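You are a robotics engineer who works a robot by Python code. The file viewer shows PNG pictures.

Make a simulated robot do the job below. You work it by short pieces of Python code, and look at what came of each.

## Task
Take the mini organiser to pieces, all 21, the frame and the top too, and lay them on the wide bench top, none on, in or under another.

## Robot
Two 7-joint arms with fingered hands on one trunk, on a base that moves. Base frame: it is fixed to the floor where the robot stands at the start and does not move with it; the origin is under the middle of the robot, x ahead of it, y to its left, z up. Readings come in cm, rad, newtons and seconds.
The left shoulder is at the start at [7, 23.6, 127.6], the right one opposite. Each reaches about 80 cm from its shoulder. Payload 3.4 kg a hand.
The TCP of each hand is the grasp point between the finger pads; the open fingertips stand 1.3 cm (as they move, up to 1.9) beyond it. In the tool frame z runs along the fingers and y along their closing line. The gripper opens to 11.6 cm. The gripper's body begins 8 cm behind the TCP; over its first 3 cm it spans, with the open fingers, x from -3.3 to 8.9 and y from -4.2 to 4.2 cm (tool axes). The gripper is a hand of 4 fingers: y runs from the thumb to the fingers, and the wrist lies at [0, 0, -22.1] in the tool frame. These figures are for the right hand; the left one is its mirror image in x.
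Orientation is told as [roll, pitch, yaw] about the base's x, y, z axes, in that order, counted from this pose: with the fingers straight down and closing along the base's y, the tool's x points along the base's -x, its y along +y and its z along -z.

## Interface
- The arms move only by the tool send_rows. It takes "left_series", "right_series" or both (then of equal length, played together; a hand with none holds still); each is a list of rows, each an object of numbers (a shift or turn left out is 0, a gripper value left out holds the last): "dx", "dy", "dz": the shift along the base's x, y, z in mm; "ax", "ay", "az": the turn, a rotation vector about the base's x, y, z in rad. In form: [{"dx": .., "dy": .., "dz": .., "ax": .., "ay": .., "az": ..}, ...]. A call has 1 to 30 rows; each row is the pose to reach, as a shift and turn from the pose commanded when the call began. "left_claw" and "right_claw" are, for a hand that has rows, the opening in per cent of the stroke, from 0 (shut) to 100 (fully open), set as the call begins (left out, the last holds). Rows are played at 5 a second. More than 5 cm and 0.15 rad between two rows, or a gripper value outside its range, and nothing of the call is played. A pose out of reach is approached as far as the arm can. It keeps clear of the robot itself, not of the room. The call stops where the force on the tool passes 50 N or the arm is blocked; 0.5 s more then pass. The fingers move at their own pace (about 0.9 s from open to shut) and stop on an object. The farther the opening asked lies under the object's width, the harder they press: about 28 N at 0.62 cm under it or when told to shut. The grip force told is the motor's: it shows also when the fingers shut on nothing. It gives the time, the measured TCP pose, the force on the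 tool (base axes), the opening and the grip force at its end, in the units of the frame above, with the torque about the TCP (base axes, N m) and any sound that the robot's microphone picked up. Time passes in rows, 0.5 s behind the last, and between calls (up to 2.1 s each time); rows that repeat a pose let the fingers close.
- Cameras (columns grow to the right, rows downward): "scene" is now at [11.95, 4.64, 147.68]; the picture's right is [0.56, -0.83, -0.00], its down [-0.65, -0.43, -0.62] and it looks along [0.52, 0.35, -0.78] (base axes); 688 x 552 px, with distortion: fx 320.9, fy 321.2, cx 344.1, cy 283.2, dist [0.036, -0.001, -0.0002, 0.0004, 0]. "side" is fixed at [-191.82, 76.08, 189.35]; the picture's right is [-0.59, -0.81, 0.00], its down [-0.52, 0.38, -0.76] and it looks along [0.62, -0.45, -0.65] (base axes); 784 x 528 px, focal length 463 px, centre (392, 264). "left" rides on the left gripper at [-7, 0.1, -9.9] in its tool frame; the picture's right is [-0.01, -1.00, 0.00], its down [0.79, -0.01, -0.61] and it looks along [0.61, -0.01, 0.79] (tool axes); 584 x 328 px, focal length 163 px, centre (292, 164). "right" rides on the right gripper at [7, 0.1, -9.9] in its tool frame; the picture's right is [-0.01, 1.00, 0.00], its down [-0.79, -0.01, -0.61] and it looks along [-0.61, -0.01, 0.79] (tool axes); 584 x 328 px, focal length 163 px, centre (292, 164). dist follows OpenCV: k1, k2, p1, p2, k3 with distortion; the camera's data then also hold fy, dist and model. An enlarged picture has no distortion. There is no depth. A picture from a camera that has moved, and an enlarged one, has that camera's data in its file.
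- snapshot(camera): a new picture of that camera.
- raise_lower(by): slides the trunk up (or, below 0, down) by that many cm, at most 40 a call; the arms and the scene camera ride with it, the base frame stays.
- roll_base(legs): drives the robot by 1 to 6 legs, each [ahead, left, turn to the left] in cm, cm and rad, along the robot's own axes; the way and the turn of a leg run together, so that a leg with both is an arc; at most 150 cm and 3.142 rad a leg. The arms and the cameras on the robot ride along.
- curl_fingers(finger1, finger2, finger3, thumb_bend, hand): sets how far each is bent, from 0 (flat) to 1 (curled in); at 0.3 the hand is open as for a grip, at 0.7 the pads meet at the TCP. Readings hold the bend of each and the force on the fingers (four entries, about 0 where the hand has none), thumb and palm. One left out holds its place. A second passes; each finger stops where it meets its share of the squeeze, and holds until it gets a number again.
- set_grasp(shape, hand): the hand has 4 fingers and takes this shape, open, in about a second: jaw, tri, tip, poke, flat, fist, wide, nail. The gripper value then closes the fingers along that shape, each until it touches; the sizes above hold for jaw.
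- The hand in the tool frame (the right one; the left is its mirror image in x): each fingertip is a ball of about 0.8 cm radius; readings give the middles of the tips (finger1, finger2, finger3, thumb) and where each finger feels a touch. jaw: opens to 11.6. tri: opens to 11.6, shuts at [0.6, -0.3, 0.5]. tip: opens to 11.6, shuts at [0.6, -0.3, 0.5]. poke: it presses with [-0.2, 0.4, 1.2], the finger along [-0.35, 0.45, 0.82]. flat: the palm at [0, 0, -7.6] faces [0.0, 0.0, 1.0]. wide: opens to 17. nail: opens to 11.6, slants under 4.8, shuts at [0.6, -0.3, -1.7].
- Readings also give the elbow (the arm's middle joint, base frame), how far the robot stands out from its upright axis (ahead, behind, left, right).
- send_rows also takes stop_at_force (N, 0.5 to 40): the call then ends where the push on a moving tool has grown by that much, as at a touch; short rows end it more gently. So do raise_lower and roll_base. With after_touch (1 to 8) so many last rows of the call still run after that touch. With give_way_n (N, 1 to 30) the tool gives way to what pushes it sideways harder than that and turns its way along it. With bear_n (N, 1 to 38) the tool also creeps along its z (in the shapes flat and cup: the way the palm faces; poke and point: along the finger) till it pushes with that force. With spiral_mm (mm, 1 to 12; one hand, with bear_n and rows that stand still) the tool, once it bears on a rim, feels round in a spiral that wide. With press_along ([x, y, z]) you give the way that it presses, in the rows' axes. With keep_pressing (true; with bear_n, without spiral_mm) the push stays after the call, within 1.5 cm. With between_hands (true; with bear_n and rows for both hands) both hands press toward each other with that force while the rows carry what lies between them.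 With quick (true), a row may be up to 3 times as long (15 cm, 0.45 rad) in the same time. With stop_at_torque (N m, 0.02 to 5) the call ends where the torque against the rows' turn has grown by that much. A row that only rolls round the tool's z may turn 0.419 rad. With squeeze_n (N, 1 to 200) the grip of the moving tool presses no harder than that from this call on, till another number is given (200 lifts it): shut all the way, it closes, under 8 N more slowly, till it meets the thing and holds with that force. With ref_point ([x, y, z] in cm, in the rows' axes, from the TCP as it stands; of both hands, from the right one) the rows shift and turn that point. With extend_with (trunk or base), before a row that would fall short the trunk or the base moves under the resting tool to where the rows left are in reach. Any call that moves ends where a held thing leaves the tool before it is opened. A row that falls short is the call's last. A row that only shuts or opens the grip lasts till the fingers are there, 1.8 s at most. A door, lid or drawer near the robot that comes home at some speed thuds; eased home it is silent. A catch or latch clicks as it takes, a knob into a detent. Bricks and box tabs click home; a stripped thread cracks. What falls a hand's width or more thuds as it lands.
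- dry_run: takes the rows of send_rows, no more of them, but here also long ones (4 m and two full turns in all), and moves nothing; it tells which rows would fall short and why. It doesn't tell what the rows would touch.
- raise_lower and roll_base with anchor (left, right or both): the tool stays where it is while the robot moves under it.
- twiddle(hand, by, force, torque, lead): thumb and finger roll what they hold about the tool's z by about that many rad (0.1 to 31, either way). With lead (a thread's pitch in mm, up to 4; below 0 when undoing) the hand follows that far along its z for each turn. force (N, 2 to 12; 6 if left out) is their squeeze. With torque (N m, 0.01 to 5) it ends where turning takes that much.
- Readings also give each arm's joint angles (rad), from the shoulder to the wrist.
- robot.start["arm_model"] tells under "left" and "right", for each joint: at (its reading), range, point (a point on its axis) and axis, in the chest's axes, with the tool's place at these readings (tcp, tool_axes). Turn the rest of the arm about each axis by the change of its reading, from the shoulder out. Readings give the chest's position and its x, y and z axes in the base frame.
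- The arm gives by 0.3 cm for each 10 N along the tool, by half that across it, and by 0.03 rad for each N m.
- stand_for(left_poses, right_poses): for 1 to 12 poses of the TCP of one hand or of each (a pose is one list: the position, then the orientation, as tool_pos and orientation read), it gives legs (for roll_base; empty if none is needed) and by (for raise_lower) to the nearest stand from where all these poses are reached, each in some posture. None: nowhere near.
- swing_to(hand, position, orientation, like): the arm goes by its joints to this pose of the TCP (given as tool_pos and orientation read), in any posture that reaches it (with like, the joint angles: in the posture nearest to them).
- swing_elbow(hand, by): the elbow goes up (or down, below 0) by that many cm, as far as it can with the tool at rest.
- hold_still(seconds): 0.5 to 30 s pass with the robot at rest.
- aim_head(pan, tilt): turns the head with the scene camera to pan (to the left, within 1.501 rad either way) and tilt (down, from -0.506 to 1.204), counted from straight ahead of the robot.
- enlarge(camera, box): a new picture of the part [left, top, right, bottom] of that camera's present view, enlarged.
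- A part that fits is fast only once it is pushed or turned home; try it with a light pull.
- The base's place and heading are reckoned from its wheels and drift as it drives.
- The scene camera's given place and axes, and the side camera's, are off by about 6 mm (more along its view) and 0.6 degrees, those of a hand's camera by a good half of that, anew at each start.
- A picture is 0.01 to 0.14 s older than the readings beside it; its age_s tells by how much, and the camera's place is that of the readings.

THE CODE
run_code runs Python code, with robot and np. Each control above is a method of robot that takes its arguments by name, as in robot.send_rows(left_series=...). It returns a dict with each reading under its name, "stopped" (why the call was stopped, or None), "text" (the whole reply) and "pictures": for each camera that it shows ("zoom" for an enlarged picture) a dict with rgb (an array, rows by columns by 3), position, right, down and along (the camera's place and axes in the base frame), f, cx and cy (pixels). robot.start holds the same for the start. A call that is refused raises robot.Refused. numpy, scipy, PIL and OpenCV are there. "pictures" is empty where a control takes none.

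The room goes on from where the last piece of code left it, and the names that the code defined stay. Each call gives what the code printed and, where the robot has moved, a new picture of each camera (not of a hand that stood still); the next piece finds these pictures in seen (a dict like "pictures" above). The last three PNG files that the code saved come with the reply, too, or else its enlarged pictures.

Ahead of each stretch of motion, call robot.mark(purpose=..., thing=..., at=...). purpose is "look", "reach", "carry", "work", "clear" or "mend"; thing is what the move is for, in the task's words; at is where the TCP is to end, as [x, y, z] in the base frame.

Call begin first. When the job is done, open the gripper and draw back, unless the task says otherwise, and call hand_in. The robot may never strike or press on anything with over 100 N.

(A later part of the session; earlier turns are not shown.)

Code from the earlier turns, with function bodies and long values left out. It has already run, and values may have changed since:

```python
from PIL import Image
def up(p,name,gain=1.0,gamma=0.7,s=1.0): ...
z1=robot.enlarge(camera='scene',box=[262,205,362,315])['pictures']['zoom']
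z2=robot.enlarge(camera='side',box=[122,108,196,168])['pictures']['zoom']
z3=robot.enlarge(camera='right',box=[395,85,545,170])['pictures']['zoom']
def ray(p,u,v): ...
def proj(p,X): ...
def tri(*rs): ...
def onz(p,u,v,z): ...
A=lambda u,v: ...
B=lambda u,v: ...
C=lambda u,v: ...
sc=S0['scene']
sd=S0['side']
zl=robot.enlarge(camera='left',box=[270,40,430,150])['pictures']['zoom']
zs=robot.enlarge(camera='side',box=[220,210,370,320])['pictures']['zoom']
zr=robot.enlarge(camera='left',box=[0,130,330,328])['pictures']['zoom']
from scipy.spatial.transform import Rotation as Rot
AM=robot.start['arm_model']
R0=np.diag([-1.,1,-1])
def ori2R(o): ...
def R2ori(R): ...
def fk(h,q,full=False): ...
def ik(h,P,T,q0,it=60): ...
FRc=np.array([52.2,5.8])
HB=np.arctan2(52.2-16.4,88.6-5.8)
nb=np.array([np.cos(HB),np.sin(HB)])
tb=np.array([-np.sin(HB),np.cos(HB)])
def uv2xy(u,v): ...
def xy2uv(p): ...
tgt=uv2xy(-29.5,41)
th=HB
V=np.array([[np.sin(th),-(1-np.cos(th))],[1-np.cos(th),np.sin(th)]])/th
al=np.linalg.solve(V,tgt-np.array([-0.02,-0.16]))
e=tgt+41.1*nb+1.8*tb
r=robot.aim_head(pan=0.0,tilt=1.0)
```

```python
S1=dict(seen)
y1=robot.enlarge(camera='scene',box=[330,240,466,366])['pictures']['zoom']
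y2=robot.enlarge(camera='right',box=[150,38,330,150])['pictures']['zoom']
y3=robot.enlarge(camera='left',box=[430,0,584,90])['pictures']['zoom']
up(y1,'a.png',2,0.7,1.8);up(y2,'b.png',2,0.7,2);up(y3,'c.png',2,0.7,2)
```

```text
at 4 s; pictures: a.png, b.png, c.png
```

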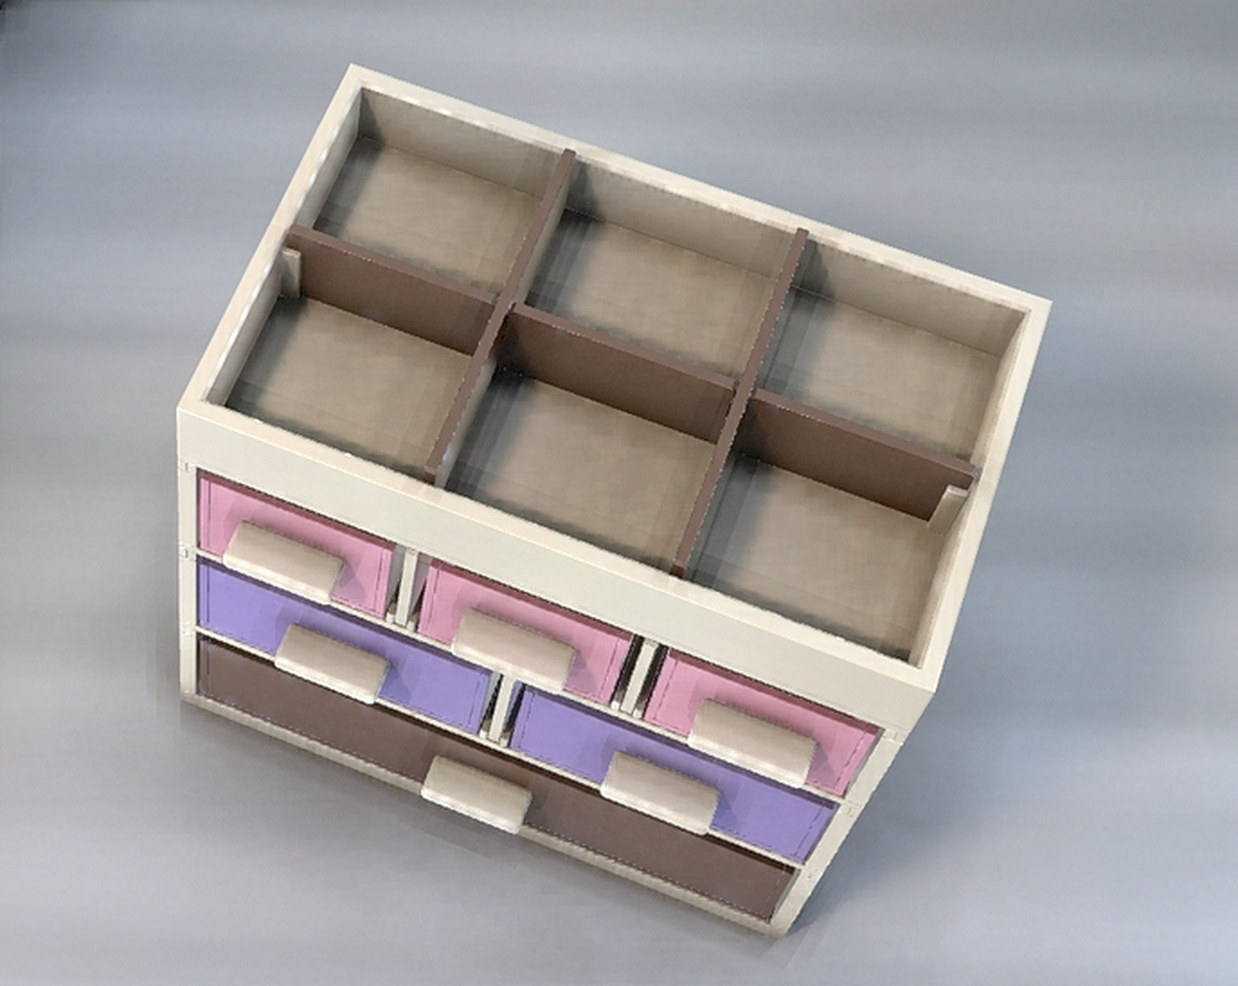

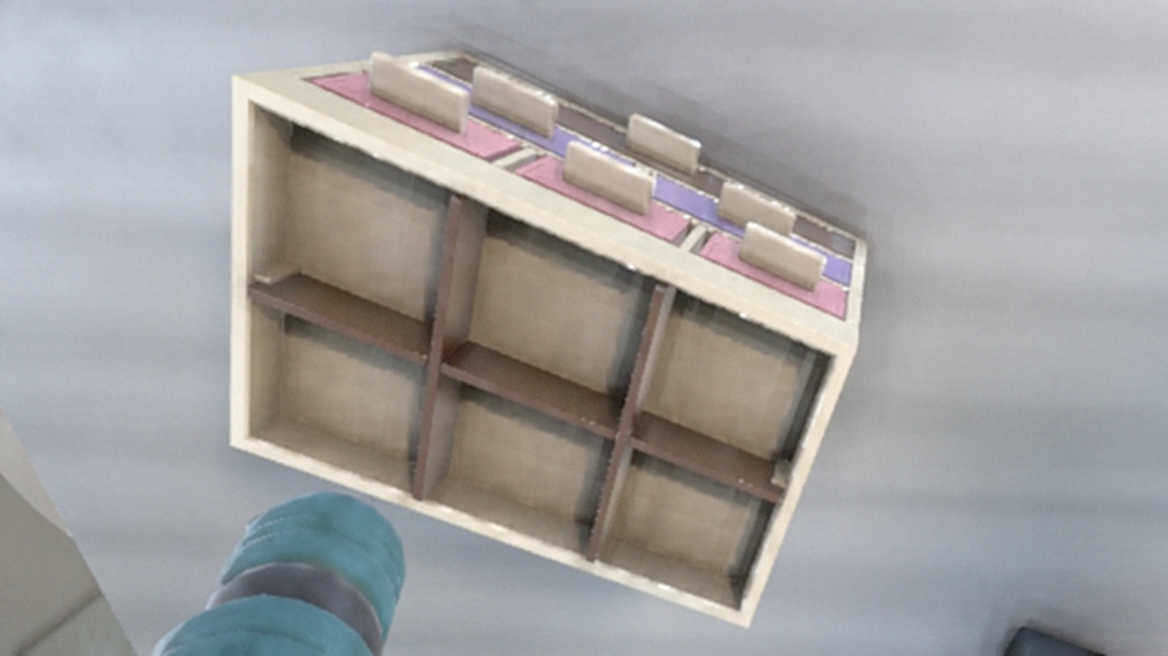

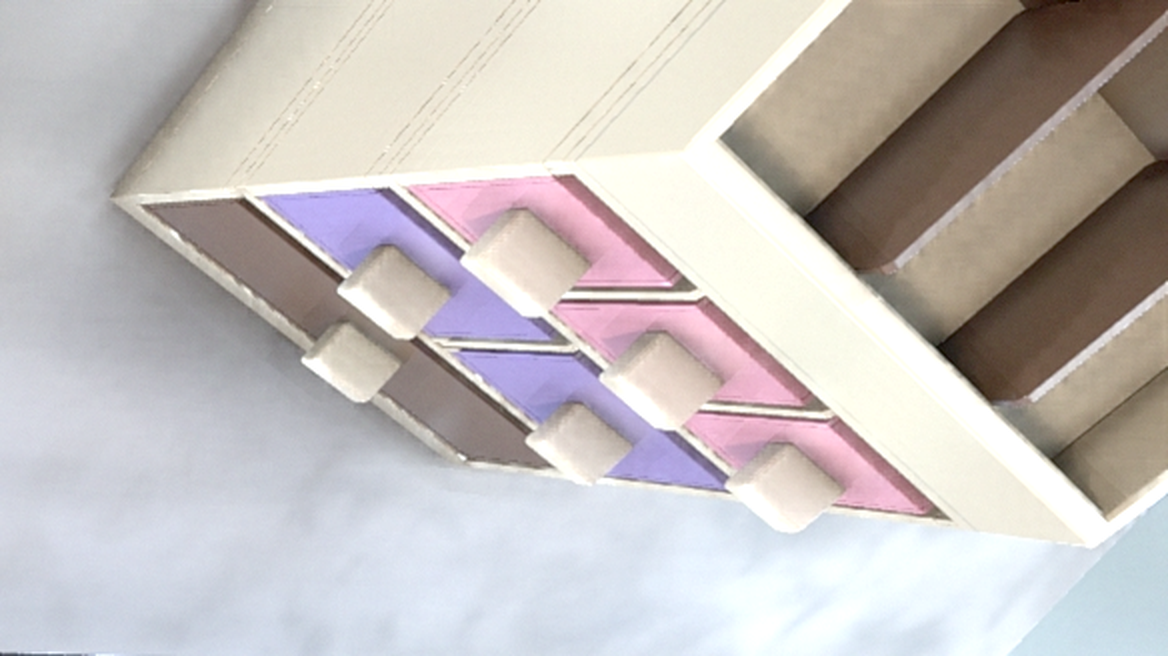

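```python
from scipy.optimize import least_squares
CAM={k:np.zeros(6) for k in('scene','left','right','side')}
def cor(p,cam,c=None):
    c=CAM[cam] if c is None else c
    M=np.c_[p['right'],p['down'],p['along']]
    U,_,Vt=np.linalg.svd(M);M=U@Vt
    M2=M@Rot.from_rotvec(c[3:]).as_matrix()
    q=dict(p);q['position']=np.array(p['position'])+M@c[:3];q['right'],q['down'],q['along']=M2.T
    return q
# organiser frame: origin bottom front middle; a = depth (back), b = to the left, z up
def boxpt(g,n):
    x0,y0,z0,yaw,W,D,H=g
    a=0 if n[1]=='F' else D;b=W/2 if n[2]=='L' else -W/2
    return np.array([x0+a*np.cos(yaw)-b*np.sin(yaw),y0+a*np.sin(yaw)+b*np.cos(yaw),z0+(H if n[0]=='T' else 0)])
OB=[]
def add(p,cam,s,epoch,**pts):
    for n,(u,v) in pts.items(): OB.append((p,cam,epoch,n,u/s,v/s))
add(y1,'scene',1.8,1,TFL=(177,408),TBL=(352,64),TBR=(1052,302),TFR=(934,690),BFL=(181,697),BFR=(786,938))
add(y2,'right',2,1,TFR=(233,76),TBR=(230,444),TBL=(748,627),TFL=(857,347),BFL=(868,241),BFR=(455,50))
add(y3,'left',2,1,TFL=(686,151),TFR=(1096,546),BFL=(110,197),BFR=(462,466))
add(z1,'scene',1.6,0,TFR=(668,490),TBR=(886,248),BFR=(692,835),BBR=(875,610),BFL=(255,597))
add(z3,'right',2,0,TFR=(414,275),TFL=(1129,259),TBL=(808,602),BFR=(72,92),BFL=(575,80))
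add(z2,'side',1.5,0,TFL=(297,289),TFR=(802,164),TBL=(215,187),TBR=(709,69),BFL=(452,710),BFR=(930,575))
cams=['scene','left','right','side']
def res(x):
    g=x[:7];dr=x[7:10];cs={k:x[10+6*i:16+6*i] for i,k in enumerate(cams)}
    out=[]
    for p,cam,ep,n,u,v in OB:
        gg=g.copy()
        if ep==0: gg[0]+=dr[0];gg[1]+=dr[1];gg[3]+=dr[2]
        X=boxpt(gg,n);q=cor(p,cam,cs[cam]);d=np.linalg.norm(X-q['position'])
        out+=list((proj(q,X)[0]-[u,v])/p['f']*(X-q['position'])@np.c_[q['along'],q['along']].T.T[:,:1].repeat(1,1).ravel() if False else (proj(q,X)[0]-[u,v])/p['f']*((X-q['position'])@q['along'])/(0.06 if cam!='side' else 0.1))
    for k in cams:
        s=1 if k in('scene','side') else .55
        out+=list(cs[k]/(np.array([.35,.35,.6,.007,.007,.007])*s))
    out+=list(dr/[1,1,.02])
    return np.array(out)
x0=np.r_[47.4,42.3,79,0.02,18,11.6,16.5,np.zeros(27)]
s=least_squares(res,x0);x=s.x
np.set_printoptions(precision=3,suppress=True,linewidth=160)
print(x[:10]);print(x[10:].reshape(4,6));print(np.round(s.fun[:2*len(OB)],1))
print('sd',np.sqrt(np.diag(np.linalg.inv(s.jac.T@s.jac)))[:10])
G=x[:7].copy()
for i,k in enumerate(cams):CAM[k]=x[10+6*i:16+6*i].copy()
```

```text
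[47.57  42.107 79.181  0.021 18.038 11.023 16.593 -0.224 -0.223 -0.006]
[[ 0.025  0.088  0.481 -0.007 -0.     0.002]
 [ 0.043  0.143  0.179 -0.001  0.001  0.001]
 [ 0.161  0.016 -0.075 -0.006 -0.001  0.   ]
 [ 0.014  0.023 -0.352 -0.     0.002  0.002]]
[ 0.2 -0.8 -0.2  0.1 -0.1 -0.6  0.1 -0.3  0.4  0.4 -0.7  0.7 -0.3 -1.   0.6  0.1  0.1 -0.  -0.3 -0.  -0.7  0.7  0.4 -0.1 -0.9  0.5  1.1  0.3  1.2  0.1 -1.4
 -0.7  0.2  0.7  0.2  0.7 -0.2  0.7  0.2 -1.2 -0.  -0.3  1.1  0.4 -0.3 -0.  -0.  -1.  -0.5  0.9  0.2  0.  -1.3  0.2  0.4  0.1 -0.6  0.3  0.9  0.3 -0.3 -0.6
  0.9 -0.3]
sd [0.154 0.131 0.268 0.003 0.065 0.052 0.067 0.097 0.129 0.003]
at 4 s; pictures: none, as the robot has not moved
```

```python
np.set_printoptions(precision=2,suppress=True,linewidth=160)
def Rz(a): return Rot.from_euler('z',a).as_matrix()
def o2w(p,g=None):
    g=G if g is None else g
    return np.array(p,float)@Rz(g[3]).T+g[:3]
def w2o(p,g=None):
    g=G if g is None else g
    return (np.array(p,float)-g[:3])@Rz(g[3])
def onplane(r,ax,val,g=None):
    g=G if g is None else g
    o=w2o(r[0],g);d=r[1]@Rz(g[3]);return o+d*(val-o[ax])/d[ax]
A=lambda u,v:ray(cor(y1,'scene'),u/1.8,v/1.8);B=lambda u,v:ray(cor(y2,'right'),u/2,v/2);C=lambda u,v:ray(cor(y3,'left'),u/2,v/2)
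def T(*r): X,e=tri(*r);return w2o(X),e
print('shortL front',T(A(431,470),B(661,287),C(893,267)))
print('shortR front',T(A(679,567),B(456,196),C(1029,398)))
print('shortL back',T(A(570,150),B(593,560)),onplane(A(570,150),2,16.8))
print('shortR back',T(A(803,230),B(419,497)),onplane(A(803,230),2,16.8))
print('long L',T(A(292,230),B(781,497)),'long R',T(A(974,472),B(252,297)))
print('inner corners',[onplane(A(*p),2,16.6) for p in[(203,400),(362,87),(1027,311),(919,667)]])
print('floor corner BL',onplane(A(358,137),0,10.5),onplane(A(358,137),1,8.5))
print('long floor',onplane(A(498,367),0,5.35),onplane(A(715,441),0,5.35))
print('tier lines left side',[onplane(C(*p),1,9.02) for p in[(550,160),(565,160),(578,160),(372,172),(385,172),(395,174),(233,188),(243,188)]])
print('front', {n:onplane(A(*p),0,0) for n,p in dict(pinkL_tl=(198,470),pinkL_tr=(393,545),pinkL_br=(385,618),pinkM_tl=(428,560),pinkM_tr=(632,637),pinkR_tl=(668,650),pinkR_tr=(880,732),part1top=(411,550),part1bot=(401,623),part2top=(649,643),part2bot=(628,713),purL_tl=(198,560),purL_tr=(492,672),purR_tl=(524,686),purR_tr=(833,805),part3top=(508,680),part3bot=(494,741),brown_tl=(199,640),brown_tr=(793,870),brown_bl=(198,691),brown_br=(772,920)).items()})
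print('handle', T(A(688,735),B(466,92),C(790,530)) , T(A(808,782),B(371,53)))
for n,(u,v) in dict(FL=(110,388),FR=(556,398),BL=(191,184),BR=(494,188)).items(): X=onz(cor(S1['scene'],'scene'),u,v,G[2]);print(n,X,xy2uv(X))
for n,(u,v) in dict(FL=(503,12),FR=(84,6)).items(): X=onz(cor(S1['right'],'right'),u,v,G[2]);print(n,X,xy2uv(X))
```

```text
shortL front (array([ 0.6 ,  2.96, 16.91]), [0.02, 0.02, 0.03])
shortR front (array([ 0.59, -3.01, 16.81]), [0.07, 0.04, 0.1])
shortL back (array([10.45,  3.02, 16.81]), [0.04, 0.04]) [10.51  3.   16.8 ]
shortR back (array([10.37, -2.96, 16.88]), [0.04, 0.04]) [10.48 -2.98 16.8 ]
long L (array([ 5.58,  8.45, 16.71]), [0.02, 0.02]) long R (array([ 5.87, -8.52, 16.37]), [0.05, 0.05])
inner corners [array([ 0.38,  8.54, 16.6 ]), array([10.44,  8.5 , 16.6 ]), array([10.49, -8.55, 16.6 ]), array([ 0.38, -8.58, 16.6 ])]
floor corner BL [10.5   8.51 14.41] [10.47  8.5  14.46]
long floor [ 5.35  2.78 14.37] [ 5.35 -2.75 14.55]
tier lines left side [array([ 0.06,  9.02, 13.77]), array([ 0.03,  9.02, 14.13]), array([ 0.01,  9.02, 14.44]), array([0.11, 9.02, 9.17]), array([0.09, 9.02, 9.57]), array([0.02, 9.02, 9.93]), array([-0.01,  9.02,  4.83]), array([-0.03,  9.02,  5.21])]
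front {'pinkL_tl': array([ 0.  ,  8.5 , 13.89]), 'pinkL_tr': array([ 0.  ,  3.44, 13.85]), 'pinkL_br': array([0.  , 3.38, 9.92]), 'pinkM_tl': array([ 0.  ,  2.55, 13.76]), 'pinkM_tr': array([ 0.  , -2.53, 13.78]), 'pinkR_tl': array([ 0.  , -3.4 , 13.82]), 'pinkR_tr': array([ 0.  , -8.47, 13.74]), 'part1top': array([ 0.  ,  2.99, 13.93]), 'part1bot': array([0.  , 2.96, 9.99]), 'part2top': array([ 0.  , -2.94, 13.81]), 'part2bot': array([-0.  , -3.03,  9.86]), 'purL_tl': array([0.  , 8.5 , 9.13]), 'purL_tr': array([0.  , 0.46, 9.23]), 'purR_tl': array([ 0.  , -0.4 ,  9.15]), 'purR_tr': array([ 0.  , -8.37,  9.19]), 'part3top': array([0.  , 0.02, 9.14]), 'part3bot': array([ 0.  , -0.01,  5.3 ]), 'brown_tl': array([0.  , 8.47, 4.35]), 'brown_tr': array([ 0.  , -8.3 ,  4.63]), 'brown_bl': array([0.  , 8.51, 0.93]), 'brown_br': array([ 0.  , -8.47,  0.96])}
handle (array([-1.85, -4.27, 14.22]), [0.26, 0.45, 0.24]) (array([-1.  , -7.44, 11.99]), [0.0, 0.0])
FL [16.36 88.35 79.18] [-0.13 90.  ]
FR [51.84  6.29 79.18] [-0.13  0.59]
BL [ 71.61 112.73  79.18] [60.25 90.44]
BR [108.09  29.02  79.18] [60.51 -0.87]
FL [16.56 88.01 79.18] [-0.09 89.61]
FR [52.24  6.02 79.18] [0.12 0.18]
at 4 s; pictures: none, as the robot has not moved
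```

```python
from scipy.spatial.transform import Slerp
ST={'r':r};LOG=[]
ZB=79.18
def keep(r):
    ST['r']=r
    if r.get('pictures'): ST.setdefault('pics',{}).update(r['pictures'])
    return r
def pose(h): r=ST['r'];return np.array(r[h+'_tool_pos'],float),ori2R(r[h+'_orientation'])
def Rtool(yaw,tilt=0,tdir=None):
    "fingers down, turned by yaw; then the fingers lean by tilt towards heading tdir"
    R=Rz(yaw)@R0
    if tilt: R=Rot.from_rotvec(-tilt*np.array([-np.sin(tdir),np.cos(tdir),0])).as_matrix()@R
    return R
def bw(u,v,z): return np.r_[uv2xy(u,v),ZB+z]
def plan(h,wps,start=None,vmax=4.2,wmax=0.135,acc=1.3):
    "wps: (pos,R,blend radius,speed cap of the leg that ends here in cm/row)"
    p0,Ra=start if start is not None else pose(h)
    P=[p0]+[np.array(w[0],float) for w in wps];Rs=[Ra]
    for w in wps: Rs.append(Rs[-1] if w[1] is None else w[1])
    bl=[0]+[w[2] if len(w)>2 else 0 for w in wps];sp=[0]+[w[3] if len(w)>3 else vmax for w in wps]
    n=len(P);K=vmax/wmax
    L=[max(np.linalg.norm(P[i+1]-P[i]),K*Rot.from_matrix(Rs[i+1]@Rs[i].T).magnitude(),1e-3) for i in range(n-1)]
    S=np.r_[0,np.cumsum(L)];s=np.linspace(0,S[-1],1500)
    # progress of each leg, with rounded corners
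    def ramp(x,b): return np.maximum(x,0) if b<1e-6 else np.where(x<-b,0,np.where(x>b,x,(x+b)**2/(4*b)))
    B=[0]+[min(bl[i],L[i-1]*(.95 if i==1 else .5),L[i]*(.95 if i==n-2 else .5)) for i in range(1,n-1)]+[0]
    Fr=[(ramp(s-S[i],B[i])-ramp(s-S[i+1],B[i+1]))/L[i] for i in range(n-1)]
    pos=P[0]+sum(np.outer(Fr[i],P[i+1]-P[i]) for i in range(n-1))
    rot=Rot.from_matrix(np.repeat(Rs[0][None],len(s),0))
    for i in range(n-1): rot=Rot.from_rotvec(np.outer(Fr[i],Rot.from_matrix(Rs[i+1]@Rs[i].T).as_rotvec()))*rot
    ds=np.maximum(np.linalg.norm(np.diff(pos,axis=0),axis=1),K*(rot[1:]*rot[:-1].inv()).magnitude())+1e-9
    v=np.array([min(vmax,sp[min(n-1,np.searchsorted(S,x,side='right'))]) for x in s]);v[0]=min(v[0],.4);v[-1]=min(v[-1],.25)
    for i in range(1,len(s)): v[i]=min(v[i],np.sqrt(v[i-1]**2+2*acc*ds[i-1]))
    for i in range(len(s)-2,-1,-1): v[i]=min(v[i],np.sqrt(v[i+1]**2+2*acc*ds[i]))
    t=np.r_[0,np.cumsum(ds/(.5*(v[1:]+v[:-1])))];N=max(1,int(np.ceil(t[-1])))
    idx=np.clip(np.searchsorted(t,np.arange(1,N+1)*t[-1]/N),0,len(s)-1);idx[-1]=len(s)-1
    return [(pos[i],rot[i].as_matrix()) for i in idx]
def torows(h,tr):
    p0,Ra=pose(h);out=[]
    for p,R in tr:
        d=(p-p0)*10;a=Rot.from_matrix(R@Ra.T).as_rotvec()
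        out.append({k:round(float(x),4) for k,x in zip(('dx','dy','dz','ax','ay','az'),np.r_[d,a])})
    return out
def hold(h,n): return [pose(h)]*n
def series(left=None,right=None):
    n=max(len(left or []),len(right or []));kw={}
    for h,tr in(('left',left),('right',right)):
        if tr: kw[h+'_series']=torows(h,list(tr)+[tr[-1]]*(n-len(tr)))
    return kw
def brief(r,hs=('left','right')):
    print('t',r['time'],'stopped:',r['stopped'],[l for l in r['text'].split('\n') if any(w in l.lower() for w in('sound','short','heard','thud','click','left the'))])
    for h in hs:
        print(' ',h,r[h+'_tool_pos'],r[h+'_orientation'],'F',r[h+'_force'],'T',r[h+'_torque'],'w',r[h+'_gripper_width'],'g',r[h+'_grasp_force'],'ff',r[h+'_finger forces'])
def go(left=None,right=None,**kw):
    r=keep(robot.send_rows(**series(left,right),**kw));LOG.append(r['text'])
    brief(r,[h for h,t in(('left',left),('right',right)) if t]);return r
def dry(left=None,right=None):
    print('rows',len(left or []),len(right or []),robot.dry_run(**series(left,right))['text'])
def mark(p,t,at): robot.mark(purpose=p,thing=t,at=[round(float(x),1) for x in at])
gS=o2w([5.5,-3.0,16.45])
mark('reach','right short divider of the top',gS)
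r=keep(robot.raise_lower(by=-12));brief(r);print(r['chest position'])
YO=G[3]
tr=plan('right',[(gS+[0,0,5.5],Rtool(YO))]);dry(right=tr)
TH=0.80
def Rlay(h,tdir,th=TH): return Rtool(tdir+(np.pi/2 if h=='left' else -np.pi/2),th,tdir)
for h,uv,td in [('right',(43,7.5),HB),('right',(43,20),HB),('right',(43,33),HB+.15),('left',(43,77),HB)]:
    t=[(bw(uv[0],uv[1],2),Rlay(h,td))];print(h,uv,robot.dry_run(**series(**{h:t}))['text'])
```

```text
t 6.3 stopped: None []
  left [24.55, 78.37, 106.83] [-0.003, 0.0, 0.431] F [0.1, 0.1, -0.2] T [-0.01, -0.03, 0.03] w 11.59 g 0.1 ff [0.0, 0.1, 0.0, 0.0, 0.0, 0.0]
  right [45.6, 51.43, 105.11] [-0.004, 0.002, 0.43] F [0.4, 0.0, 0.2] T [0.0, -0.01, -0.01] w 11.61 g 0.0 ff [0.0, 0.1, 0.1, 0.1, 0.1, 0.0]
[8.95, 33.03, 115.7]
rows 0 7 every row is in reach
right fingertips at the last pose, as now bent (base frame): [[51.0, 45.5, 100.6], [54.8, 45.6, 100.6], [55.1, 32.4, 100.6], [51.3, 32.3, 100.6]]
right (43, 7.5) every row is in reach
right fingertips at the last pose, as now bent (base frame): [[92.4, 33.2, 85.5], [93.9, 29.7, 85.5], [85.5, 26.0, 76.0], [84.0, 29.5, 76.0]]
right (43, 20) every row is in reach
right fingertips at the last pose, as now bent (base frame): [[87.4, 44.6, 85.5], [88.9, 41.1, 85.5], [80.5, 37.5, 76.0], [79.0, 41.0, 76.0]]
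right (43, 33) every row is in reach
right fingertips at the last pose, as now bent (base frame): [[81.7, 57.1, 85.5], [83.7, 53.9, 85.5], [75.9, 49.0, 76.0], [73.9, 52.2, 76.0]]
left (43, 77) every row is in reach
left fingertips at the last pose, as now bent (base frame): [[56.4, 93.5, 76.1], [57.9, 90.0, 76.1], [66.3, 93.7, 85.5], [64.8, 97.1, 85.5]]
at 6 s; pictures: scene, right, left, side
```

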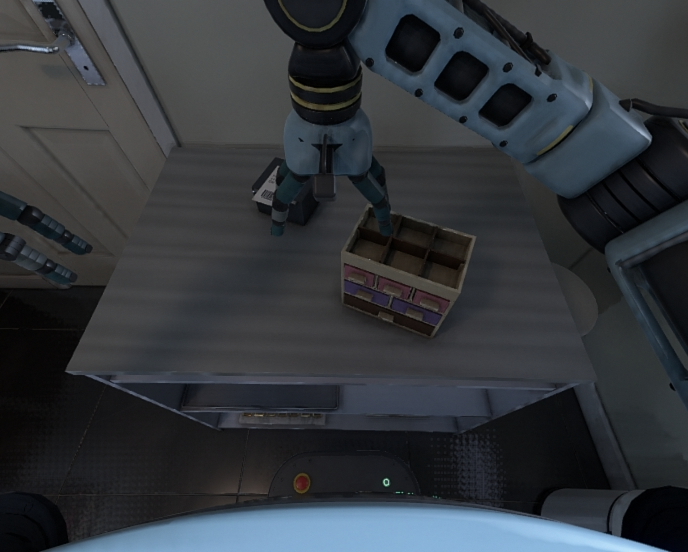

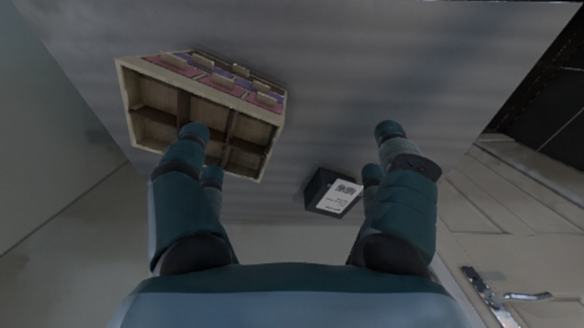

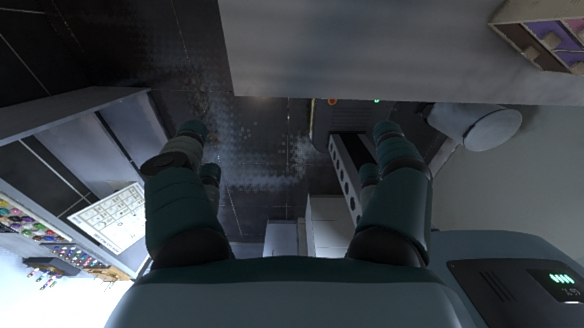

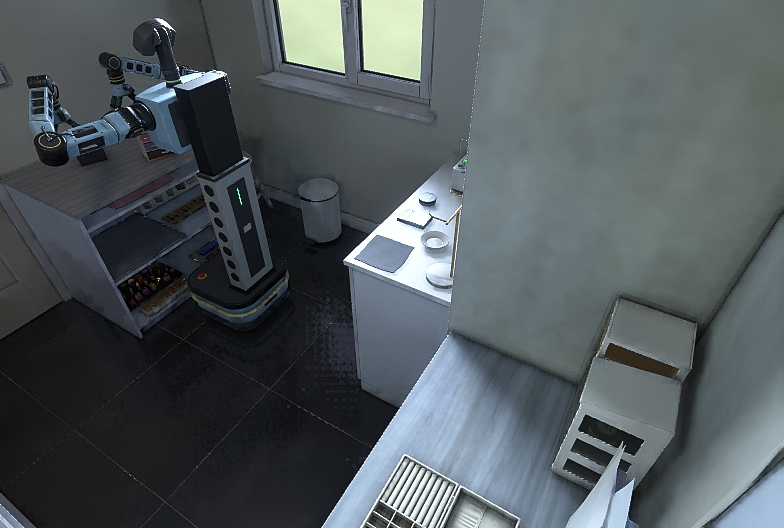

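```python
S2=dict(seen)
tr=plan('right',[(gS+[0,0,4.0],Rtool(YO))])
r=go(right=tr,right_claw=17)
print(r['text'])
from PIL import ImageDraw
def overlay(p,cam,segs,name,s=2,gain=2,gamma=.7,pts=()):
    a=np.clip(p['rgb'].astype(float)/255*gain,0,1)**gamma
    im=Image.fromarray((a*255).astype(np.uint8));im=im.resize((int(im.width*s),int(im.height*s)),Image.LANCZOS)
    d=ImageDraw.Draw(im);q=cor(p,cam)
    for a,b in segs:
        uv=proj(q,np.linspace(a,b,12))*s;d.line([tuple(x) for x in uv],fill=(255,0,0),width=1)
    for X in pts:
        u,v=proj(q,X)[0]*s;d.ellipse([u-3,v-3,u+3,v+3],outline=(0,255,0))
    im.save(name)
def rect(a0,a1,b0,b1,z,g=None):
    c=o2w([[a0,b0,z],[a1,b0,z],[a1,b1,z],[a0,b1,z]],g);return [(c[i],c[(i+1)%4]) for i in range(4)]
def tips(h): p,R=pose(h);return p+np.array(ST['r'][h+'_fingertips'])@R.T
segs=rect(0,11,-9,9,16.6)+[o2w([[.55,b,16.85],[10.45,b,16.85]]) for b in(-3,3)]
overlay(r['pictures']['right'],'right',segs,'a.png',pts=tips('right'))
zz=robot.enlarge(camera='scene',box=[330,130,500,330])['pictures']['zoom']
overlay(zz,'scene',segs,'b.png',1.6,pts=tips('right'))
```

```text
t 9.2 stopped: None []
  right [52.95, 38.91, 99.65] [0.003, 0.0, 0.023] F [0.4, 0.4, 0.1] T [0.02, -0.01, -0.01] w 1.95 g 0.0 ff [0.1, 0.0, 0.0, 0.0, 0.0, 0.1]
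time: 9.2
left_tool_pos: [24.55, 78.32, 106.8]
left_orientation: [-0.001, 0.0, 0.431]
left_force: [0.5, 0.2, -0.7]
left_torque: [0.01, 0.01, -0.01]
left_gripper_width: 11.59
left_grasp_force: 0.2
left_shape: jaw
left_bend: [0.3, 0.3, 0.3, 0.3]
left_finger forces: [0.0, 0.0, 0.0, 0.0, 0.0, 0.0]
left_fingertips: [[-1.94, 6.6, 0.53], [1.93, 6.58, 0.51], [1.95, -6.67, 0.51], [-1.84, -6.56, 0.54]]
left_joint angles: [0.812, 1.503, -0.314, 2.196, -1.302, 1.998, -0.85]
left_elbow: [-2.45, 83.27, 115.62]
right_tool_pos: [52.95, 38.91, 99.65]
right_orientation: [0.003, 0.0, 0.023]
right_force: [0.4, 0.4, 0.1]
right_torque: [0.02, -0.01, -0.01]
right_gripper_width: 1.95
right_grasp_force: 0.0
right_shape: jaw
right_bend: [0.63, 0.63, 0.63, 0.63]
right_finger forces: [0.1, 0.0, 0.0, 0.0, 0.0, 0.1]
right_fingertips: [[1.93, 1.8, 0.46], [-1.85, 1.83, 0.42], [-1.91, -1.82, 0.47], [1.94, -1.84, 0.5]]
right_joint angles: [1.613, 0.742, -1.424, 1.941, 1.663, -1.717, 0.047]
right_elbow: [52.13, 8.69, 117.08]
right joints allow a turn about the tool's z of: [2.967, -2.967]
trunk travel left (down, up): [-66.2, 27.8]
robot x, y, heading: [8.76, 32.45, 0.435]
stands out: [47.5, 26.3, 57.6, 46.3]
chest position: [8.99, 32.84, 115.67]
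chest axes: [[0.9078, 0.4194, -0.0022], [-0.4194, 0.9078, -0.0007], [0.0017, 0.0016, 1.0]]
head pan, tilt: [0.0, 1.002]
Traceback (most recent call last):
  File "code12", line 19, in <module>
    overlay(r['pictures']['right'],'right',segs,'a.png',pts=tips('right'))
            ~~~~~~~~~~~~~^^^^^^^^^
KeyError: 'right'
at 9 s; pictures: scene, right, side
```

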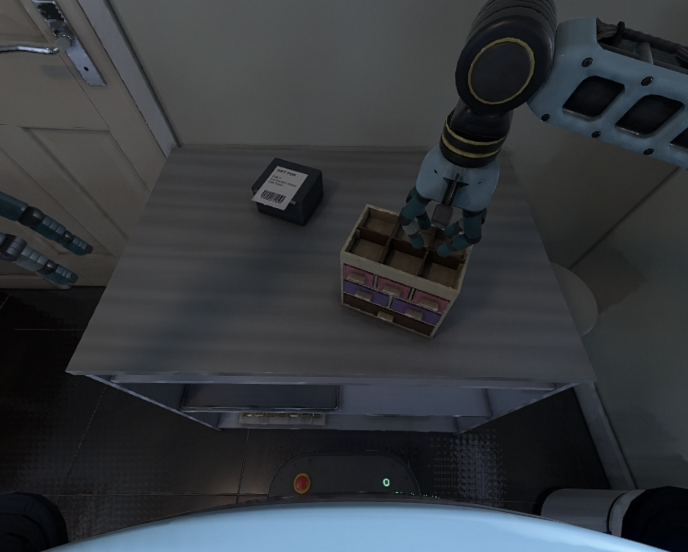

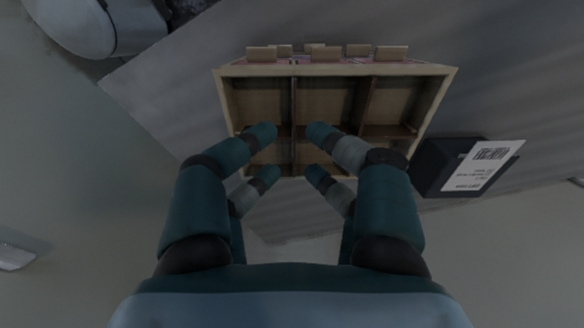

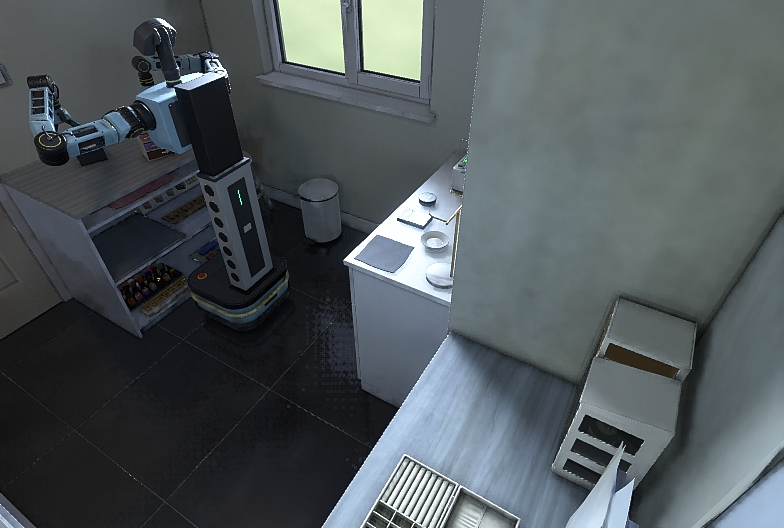

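```python
print(r['pictures'].keys())
zh=robot.enlarge(camera='right',box=[150,30,480,230])['pictures']['zoom']
overlay(zh,'right',segs,'a.png',pts=tips('right'))
zz=robot.enlarge(camera='scene',box=[335,150,510,340])['pictures']['zoom']
overlay(zz,'scene',segs,'b.png',2,pts=tips('right'))
print(gS,pose('right')[0])
```

```text
dict_keys([])
[53.13 39.22 95.63] [52.95 38.91 99.65]
at 9 s; pictures: a.png, b.png
```

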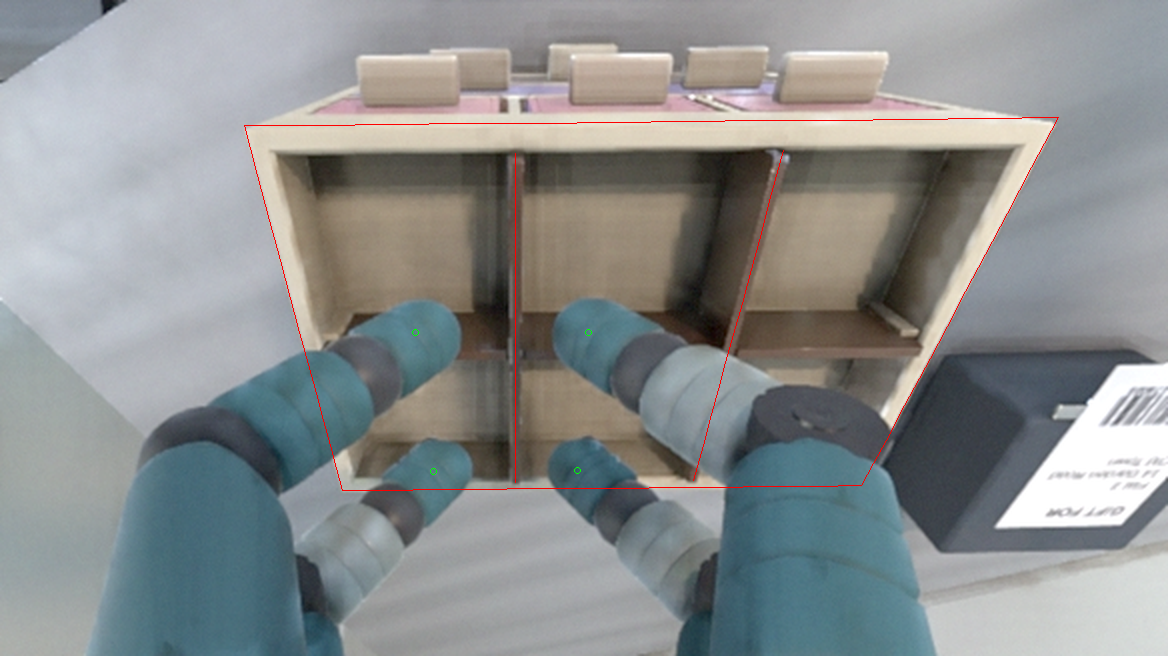

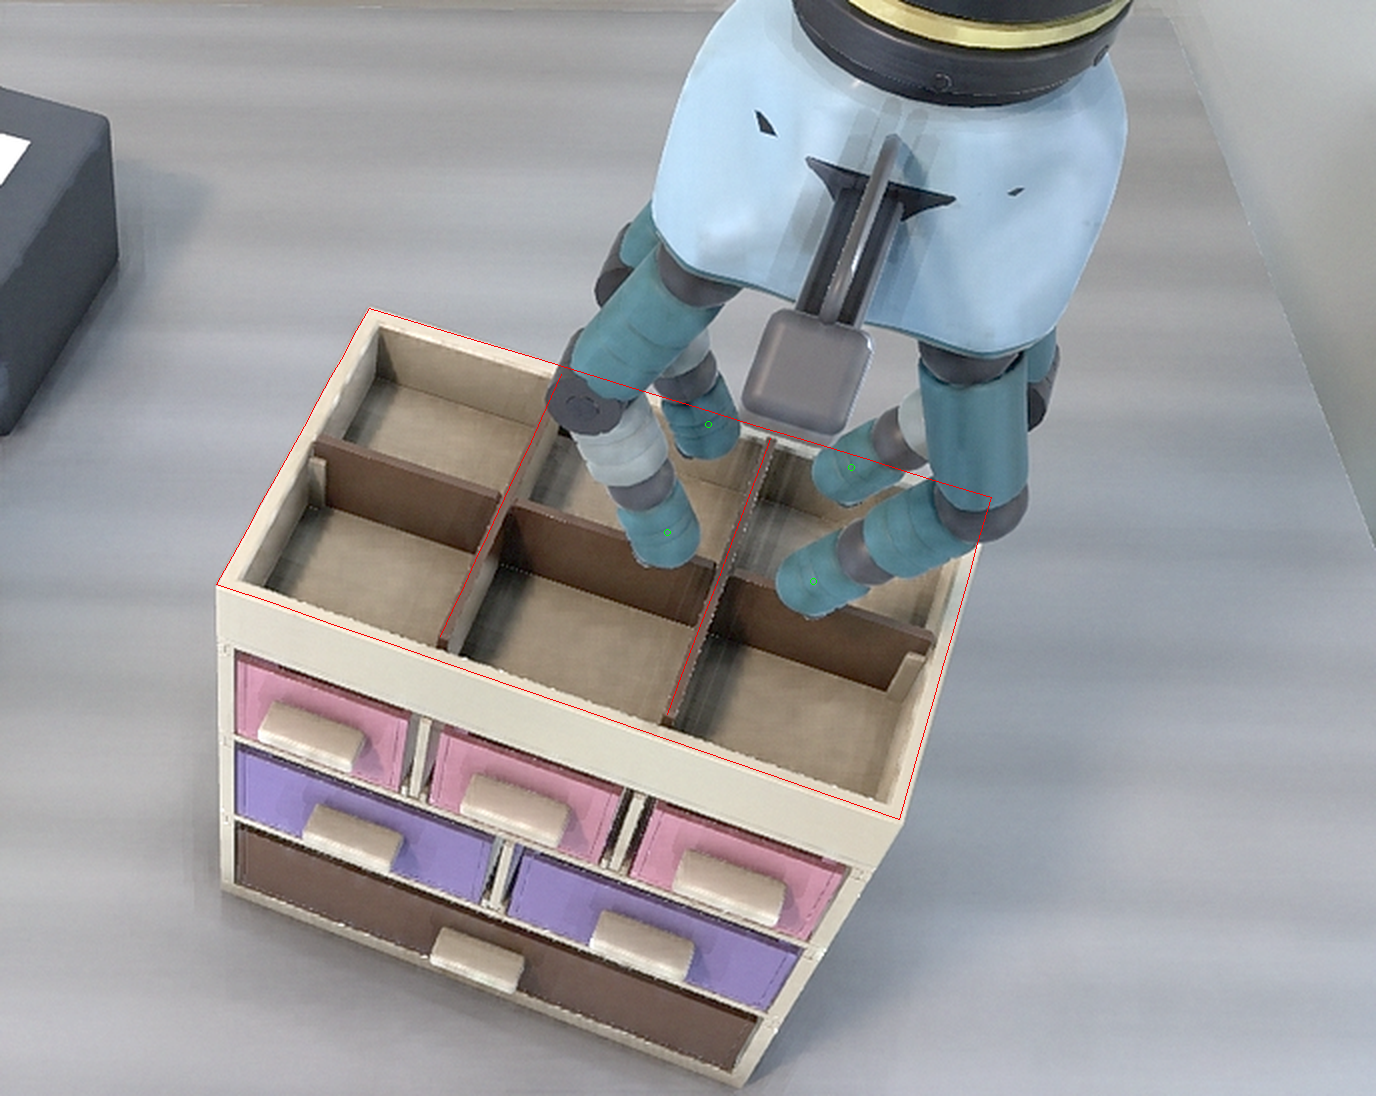

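```python
p,R=pose('right');q=cor(zh,'right')
def intool(u,v,x=1.9):
    o,d=ray(q,u/2,v/2);o=(o-p)@R;d=d@R;return o+d*(x-o[0])/d[0]
for n,uv in dict(ttip=(422,338),tdip=(362,372),tpip=(212,462),ftip=(594,338),fdip=(650,375),fpip=(820,440),fpip_out=(893,440),tpip_out=(140,450)).items(): print(n,intool(*uv))
qs=cor(zz,'scene')
for n,(a,b) in dict(tdip=((362,372),(863,553)),tpip=((212,462),(983,505)),fdip=((650,375),(640,482)),fpip=((820,440),(590,395))).items():
    X,e=tri(ray(q,a[0]/2,a[1]/2),ray(qs,b[0]/2,b[1]/2));print(n,(X-p)@R,e)
```

```text
ttip [ 1.9  -1.68  0.32]
tdip [ 1.9  -2.63 -1.04]
tpip [ 1.9  -4.31 -3.64]
ftip [1.9  1.89 0.25]
fdip [ 1.9   2.73 -1.25]
fpip [ 1.9   4.93 -3.24]
fpip_out [ 1.9   6.04 -3.26]
tpip_out [ 1.9  -5.56 -3.34]
tdip [ 1.86 -2.64 -0.91] [0.04, 0.04]
tpip [ 1.65 -4.54 -3.31] [0.02, 0.02]
fdip [ 1.64  2.83 -0.72] [0.07, 0.07]
fpip [ 2.61  4.29 -4.04] [0.07, 0.07]
at 9 s; pictures: none, as the robot has not moved
```

```python
gS=o2w([5.5,-3.0,16.3]);mark('reach','right short divider of the top',gS)
r=go(right=plan('right',[(gS,Rtool(YO),0,1.5)]))
if r['stopped'] is None:
    mark('carry','right short divider of the top',bw(42,7.5,2))
    st=(gS,Rtool(YO))
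    r=go(right=[st]*3+plan('right',[(gS+[0,0,4],None,0,1.0)],start=st),right_claw=0,squeeze_n=14)
    print(r['text'])
zz=robot.enlarge(camera='scene',box=[335,150,510,340])['pictures']['zoom'];up(zz,'a.png',2,.7,1.6)
zh=robot.enlarge(camera='right',box=[150,30,480,230])['pictures']['zoom'];overlay(zh,'right',segs,'b.png',pts=tips('right'))
```

```text
t 10.6 stopped: None []
  right [53.06, 39.35, 95.44] [0.003, 0.0, 0.022] F [-0.1, -0.3, 0.4] T [0.01, 0.02, 0.04] w 1.95 g 0.1 ff [0.0, 0.1, 0.0, 0.1, 0.0, 0.1]
t 12.6 stopped: None []
  right [53.18, 38.99, 99.6] [-0.005, -0.003, 0.024] F [0.1, 0.0, -0.1] T [-0.02, -0.02, -0.01] w 0.07 g 14.2 ff [13.1, 12.2, 12.1, 0.0, 12.9, 0.0]
time: 12.6
left_tool_pos: [24.55, 78.33, 106.8]
left_orientation: [-0.001, 0.0, 0.431]
left_force: [-0.1, 0.3, -0.3]
left_torque: [0.01, 0.03, -0.01]
left_gripper_width: 11.59
left_grasp_force: 0.1
left_shape: jaw
left_bend: [0.3, 0.3, 0.3, 0.3]
left_finger forces: [0.1, 0.0, 0.0, 0.0, 0.1, 0.1]
left_fingertips: [[-1.94, 6.6, 0.53], [1.93, 6.58, 0.51], [1.95, -6.67, 0.51], [-1.84, -6.56, 0.54]]
left_joint angles: [0.812, 1.503, -0.314, 2.196, -1.302, 1.998, -0.85]
left_elbow: [-2.45, 83.27, 115.62]
right_tool_pos: [53.18, 38.99, 99.6]
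right_orientation: [-0.005, -0.003, 0.024]
right_force: [0.1, 0.0, -0.1]
right_torque: [-0.02, -0.02, -0.01]
right_gripper_width: 0.07
right_grasp_force: 14.2
right_shape: jaw
right_bend: [0.71, 0.71, 0.71, 0.72]
right_finger forces: [13.1, 12.2, 12.1, 0.0, 12.9, 0.0]
right_fingertips: [[1.88, 0.73, 0.36], [-1.89, 0.72, 0.41], [-1.9, -0.74, 0.43], [1.89, -0.63, 0.42]]
right_touch: [[1.94, 0.2, 0.44], [-1.78, 0.17, 0.34], [-1.79, -0.05, 0.38], [1.96, -0.1, 0.31]]
right_joint angles: [1.599, 0.728, -1.414, 1.923, 1.649, -1.733, 0.042]
right_elbow: [51.97, 8.81, 116.98]
right joints allow a turn about the tool's z of: [2.967, -2.967]
trunk travel left (down, up): [-66.2, 27.8]
robot x, y, heading: [8.76, 32.45, 0.435]
stands out: [47.5, 26.3, 57.6, 46.0]
chest position: [8.98, 32.84, 115.67]
chest axes: [[0.9078, 0.4194, -0.0021], [-0.4194, 0.9078, -0.0008], [0.0016, 0.0016, 1.0]]
head pan, tilt: [0.0, 1.002]
at 13 s; pictures: scene, right, side, a.png, b.png
```

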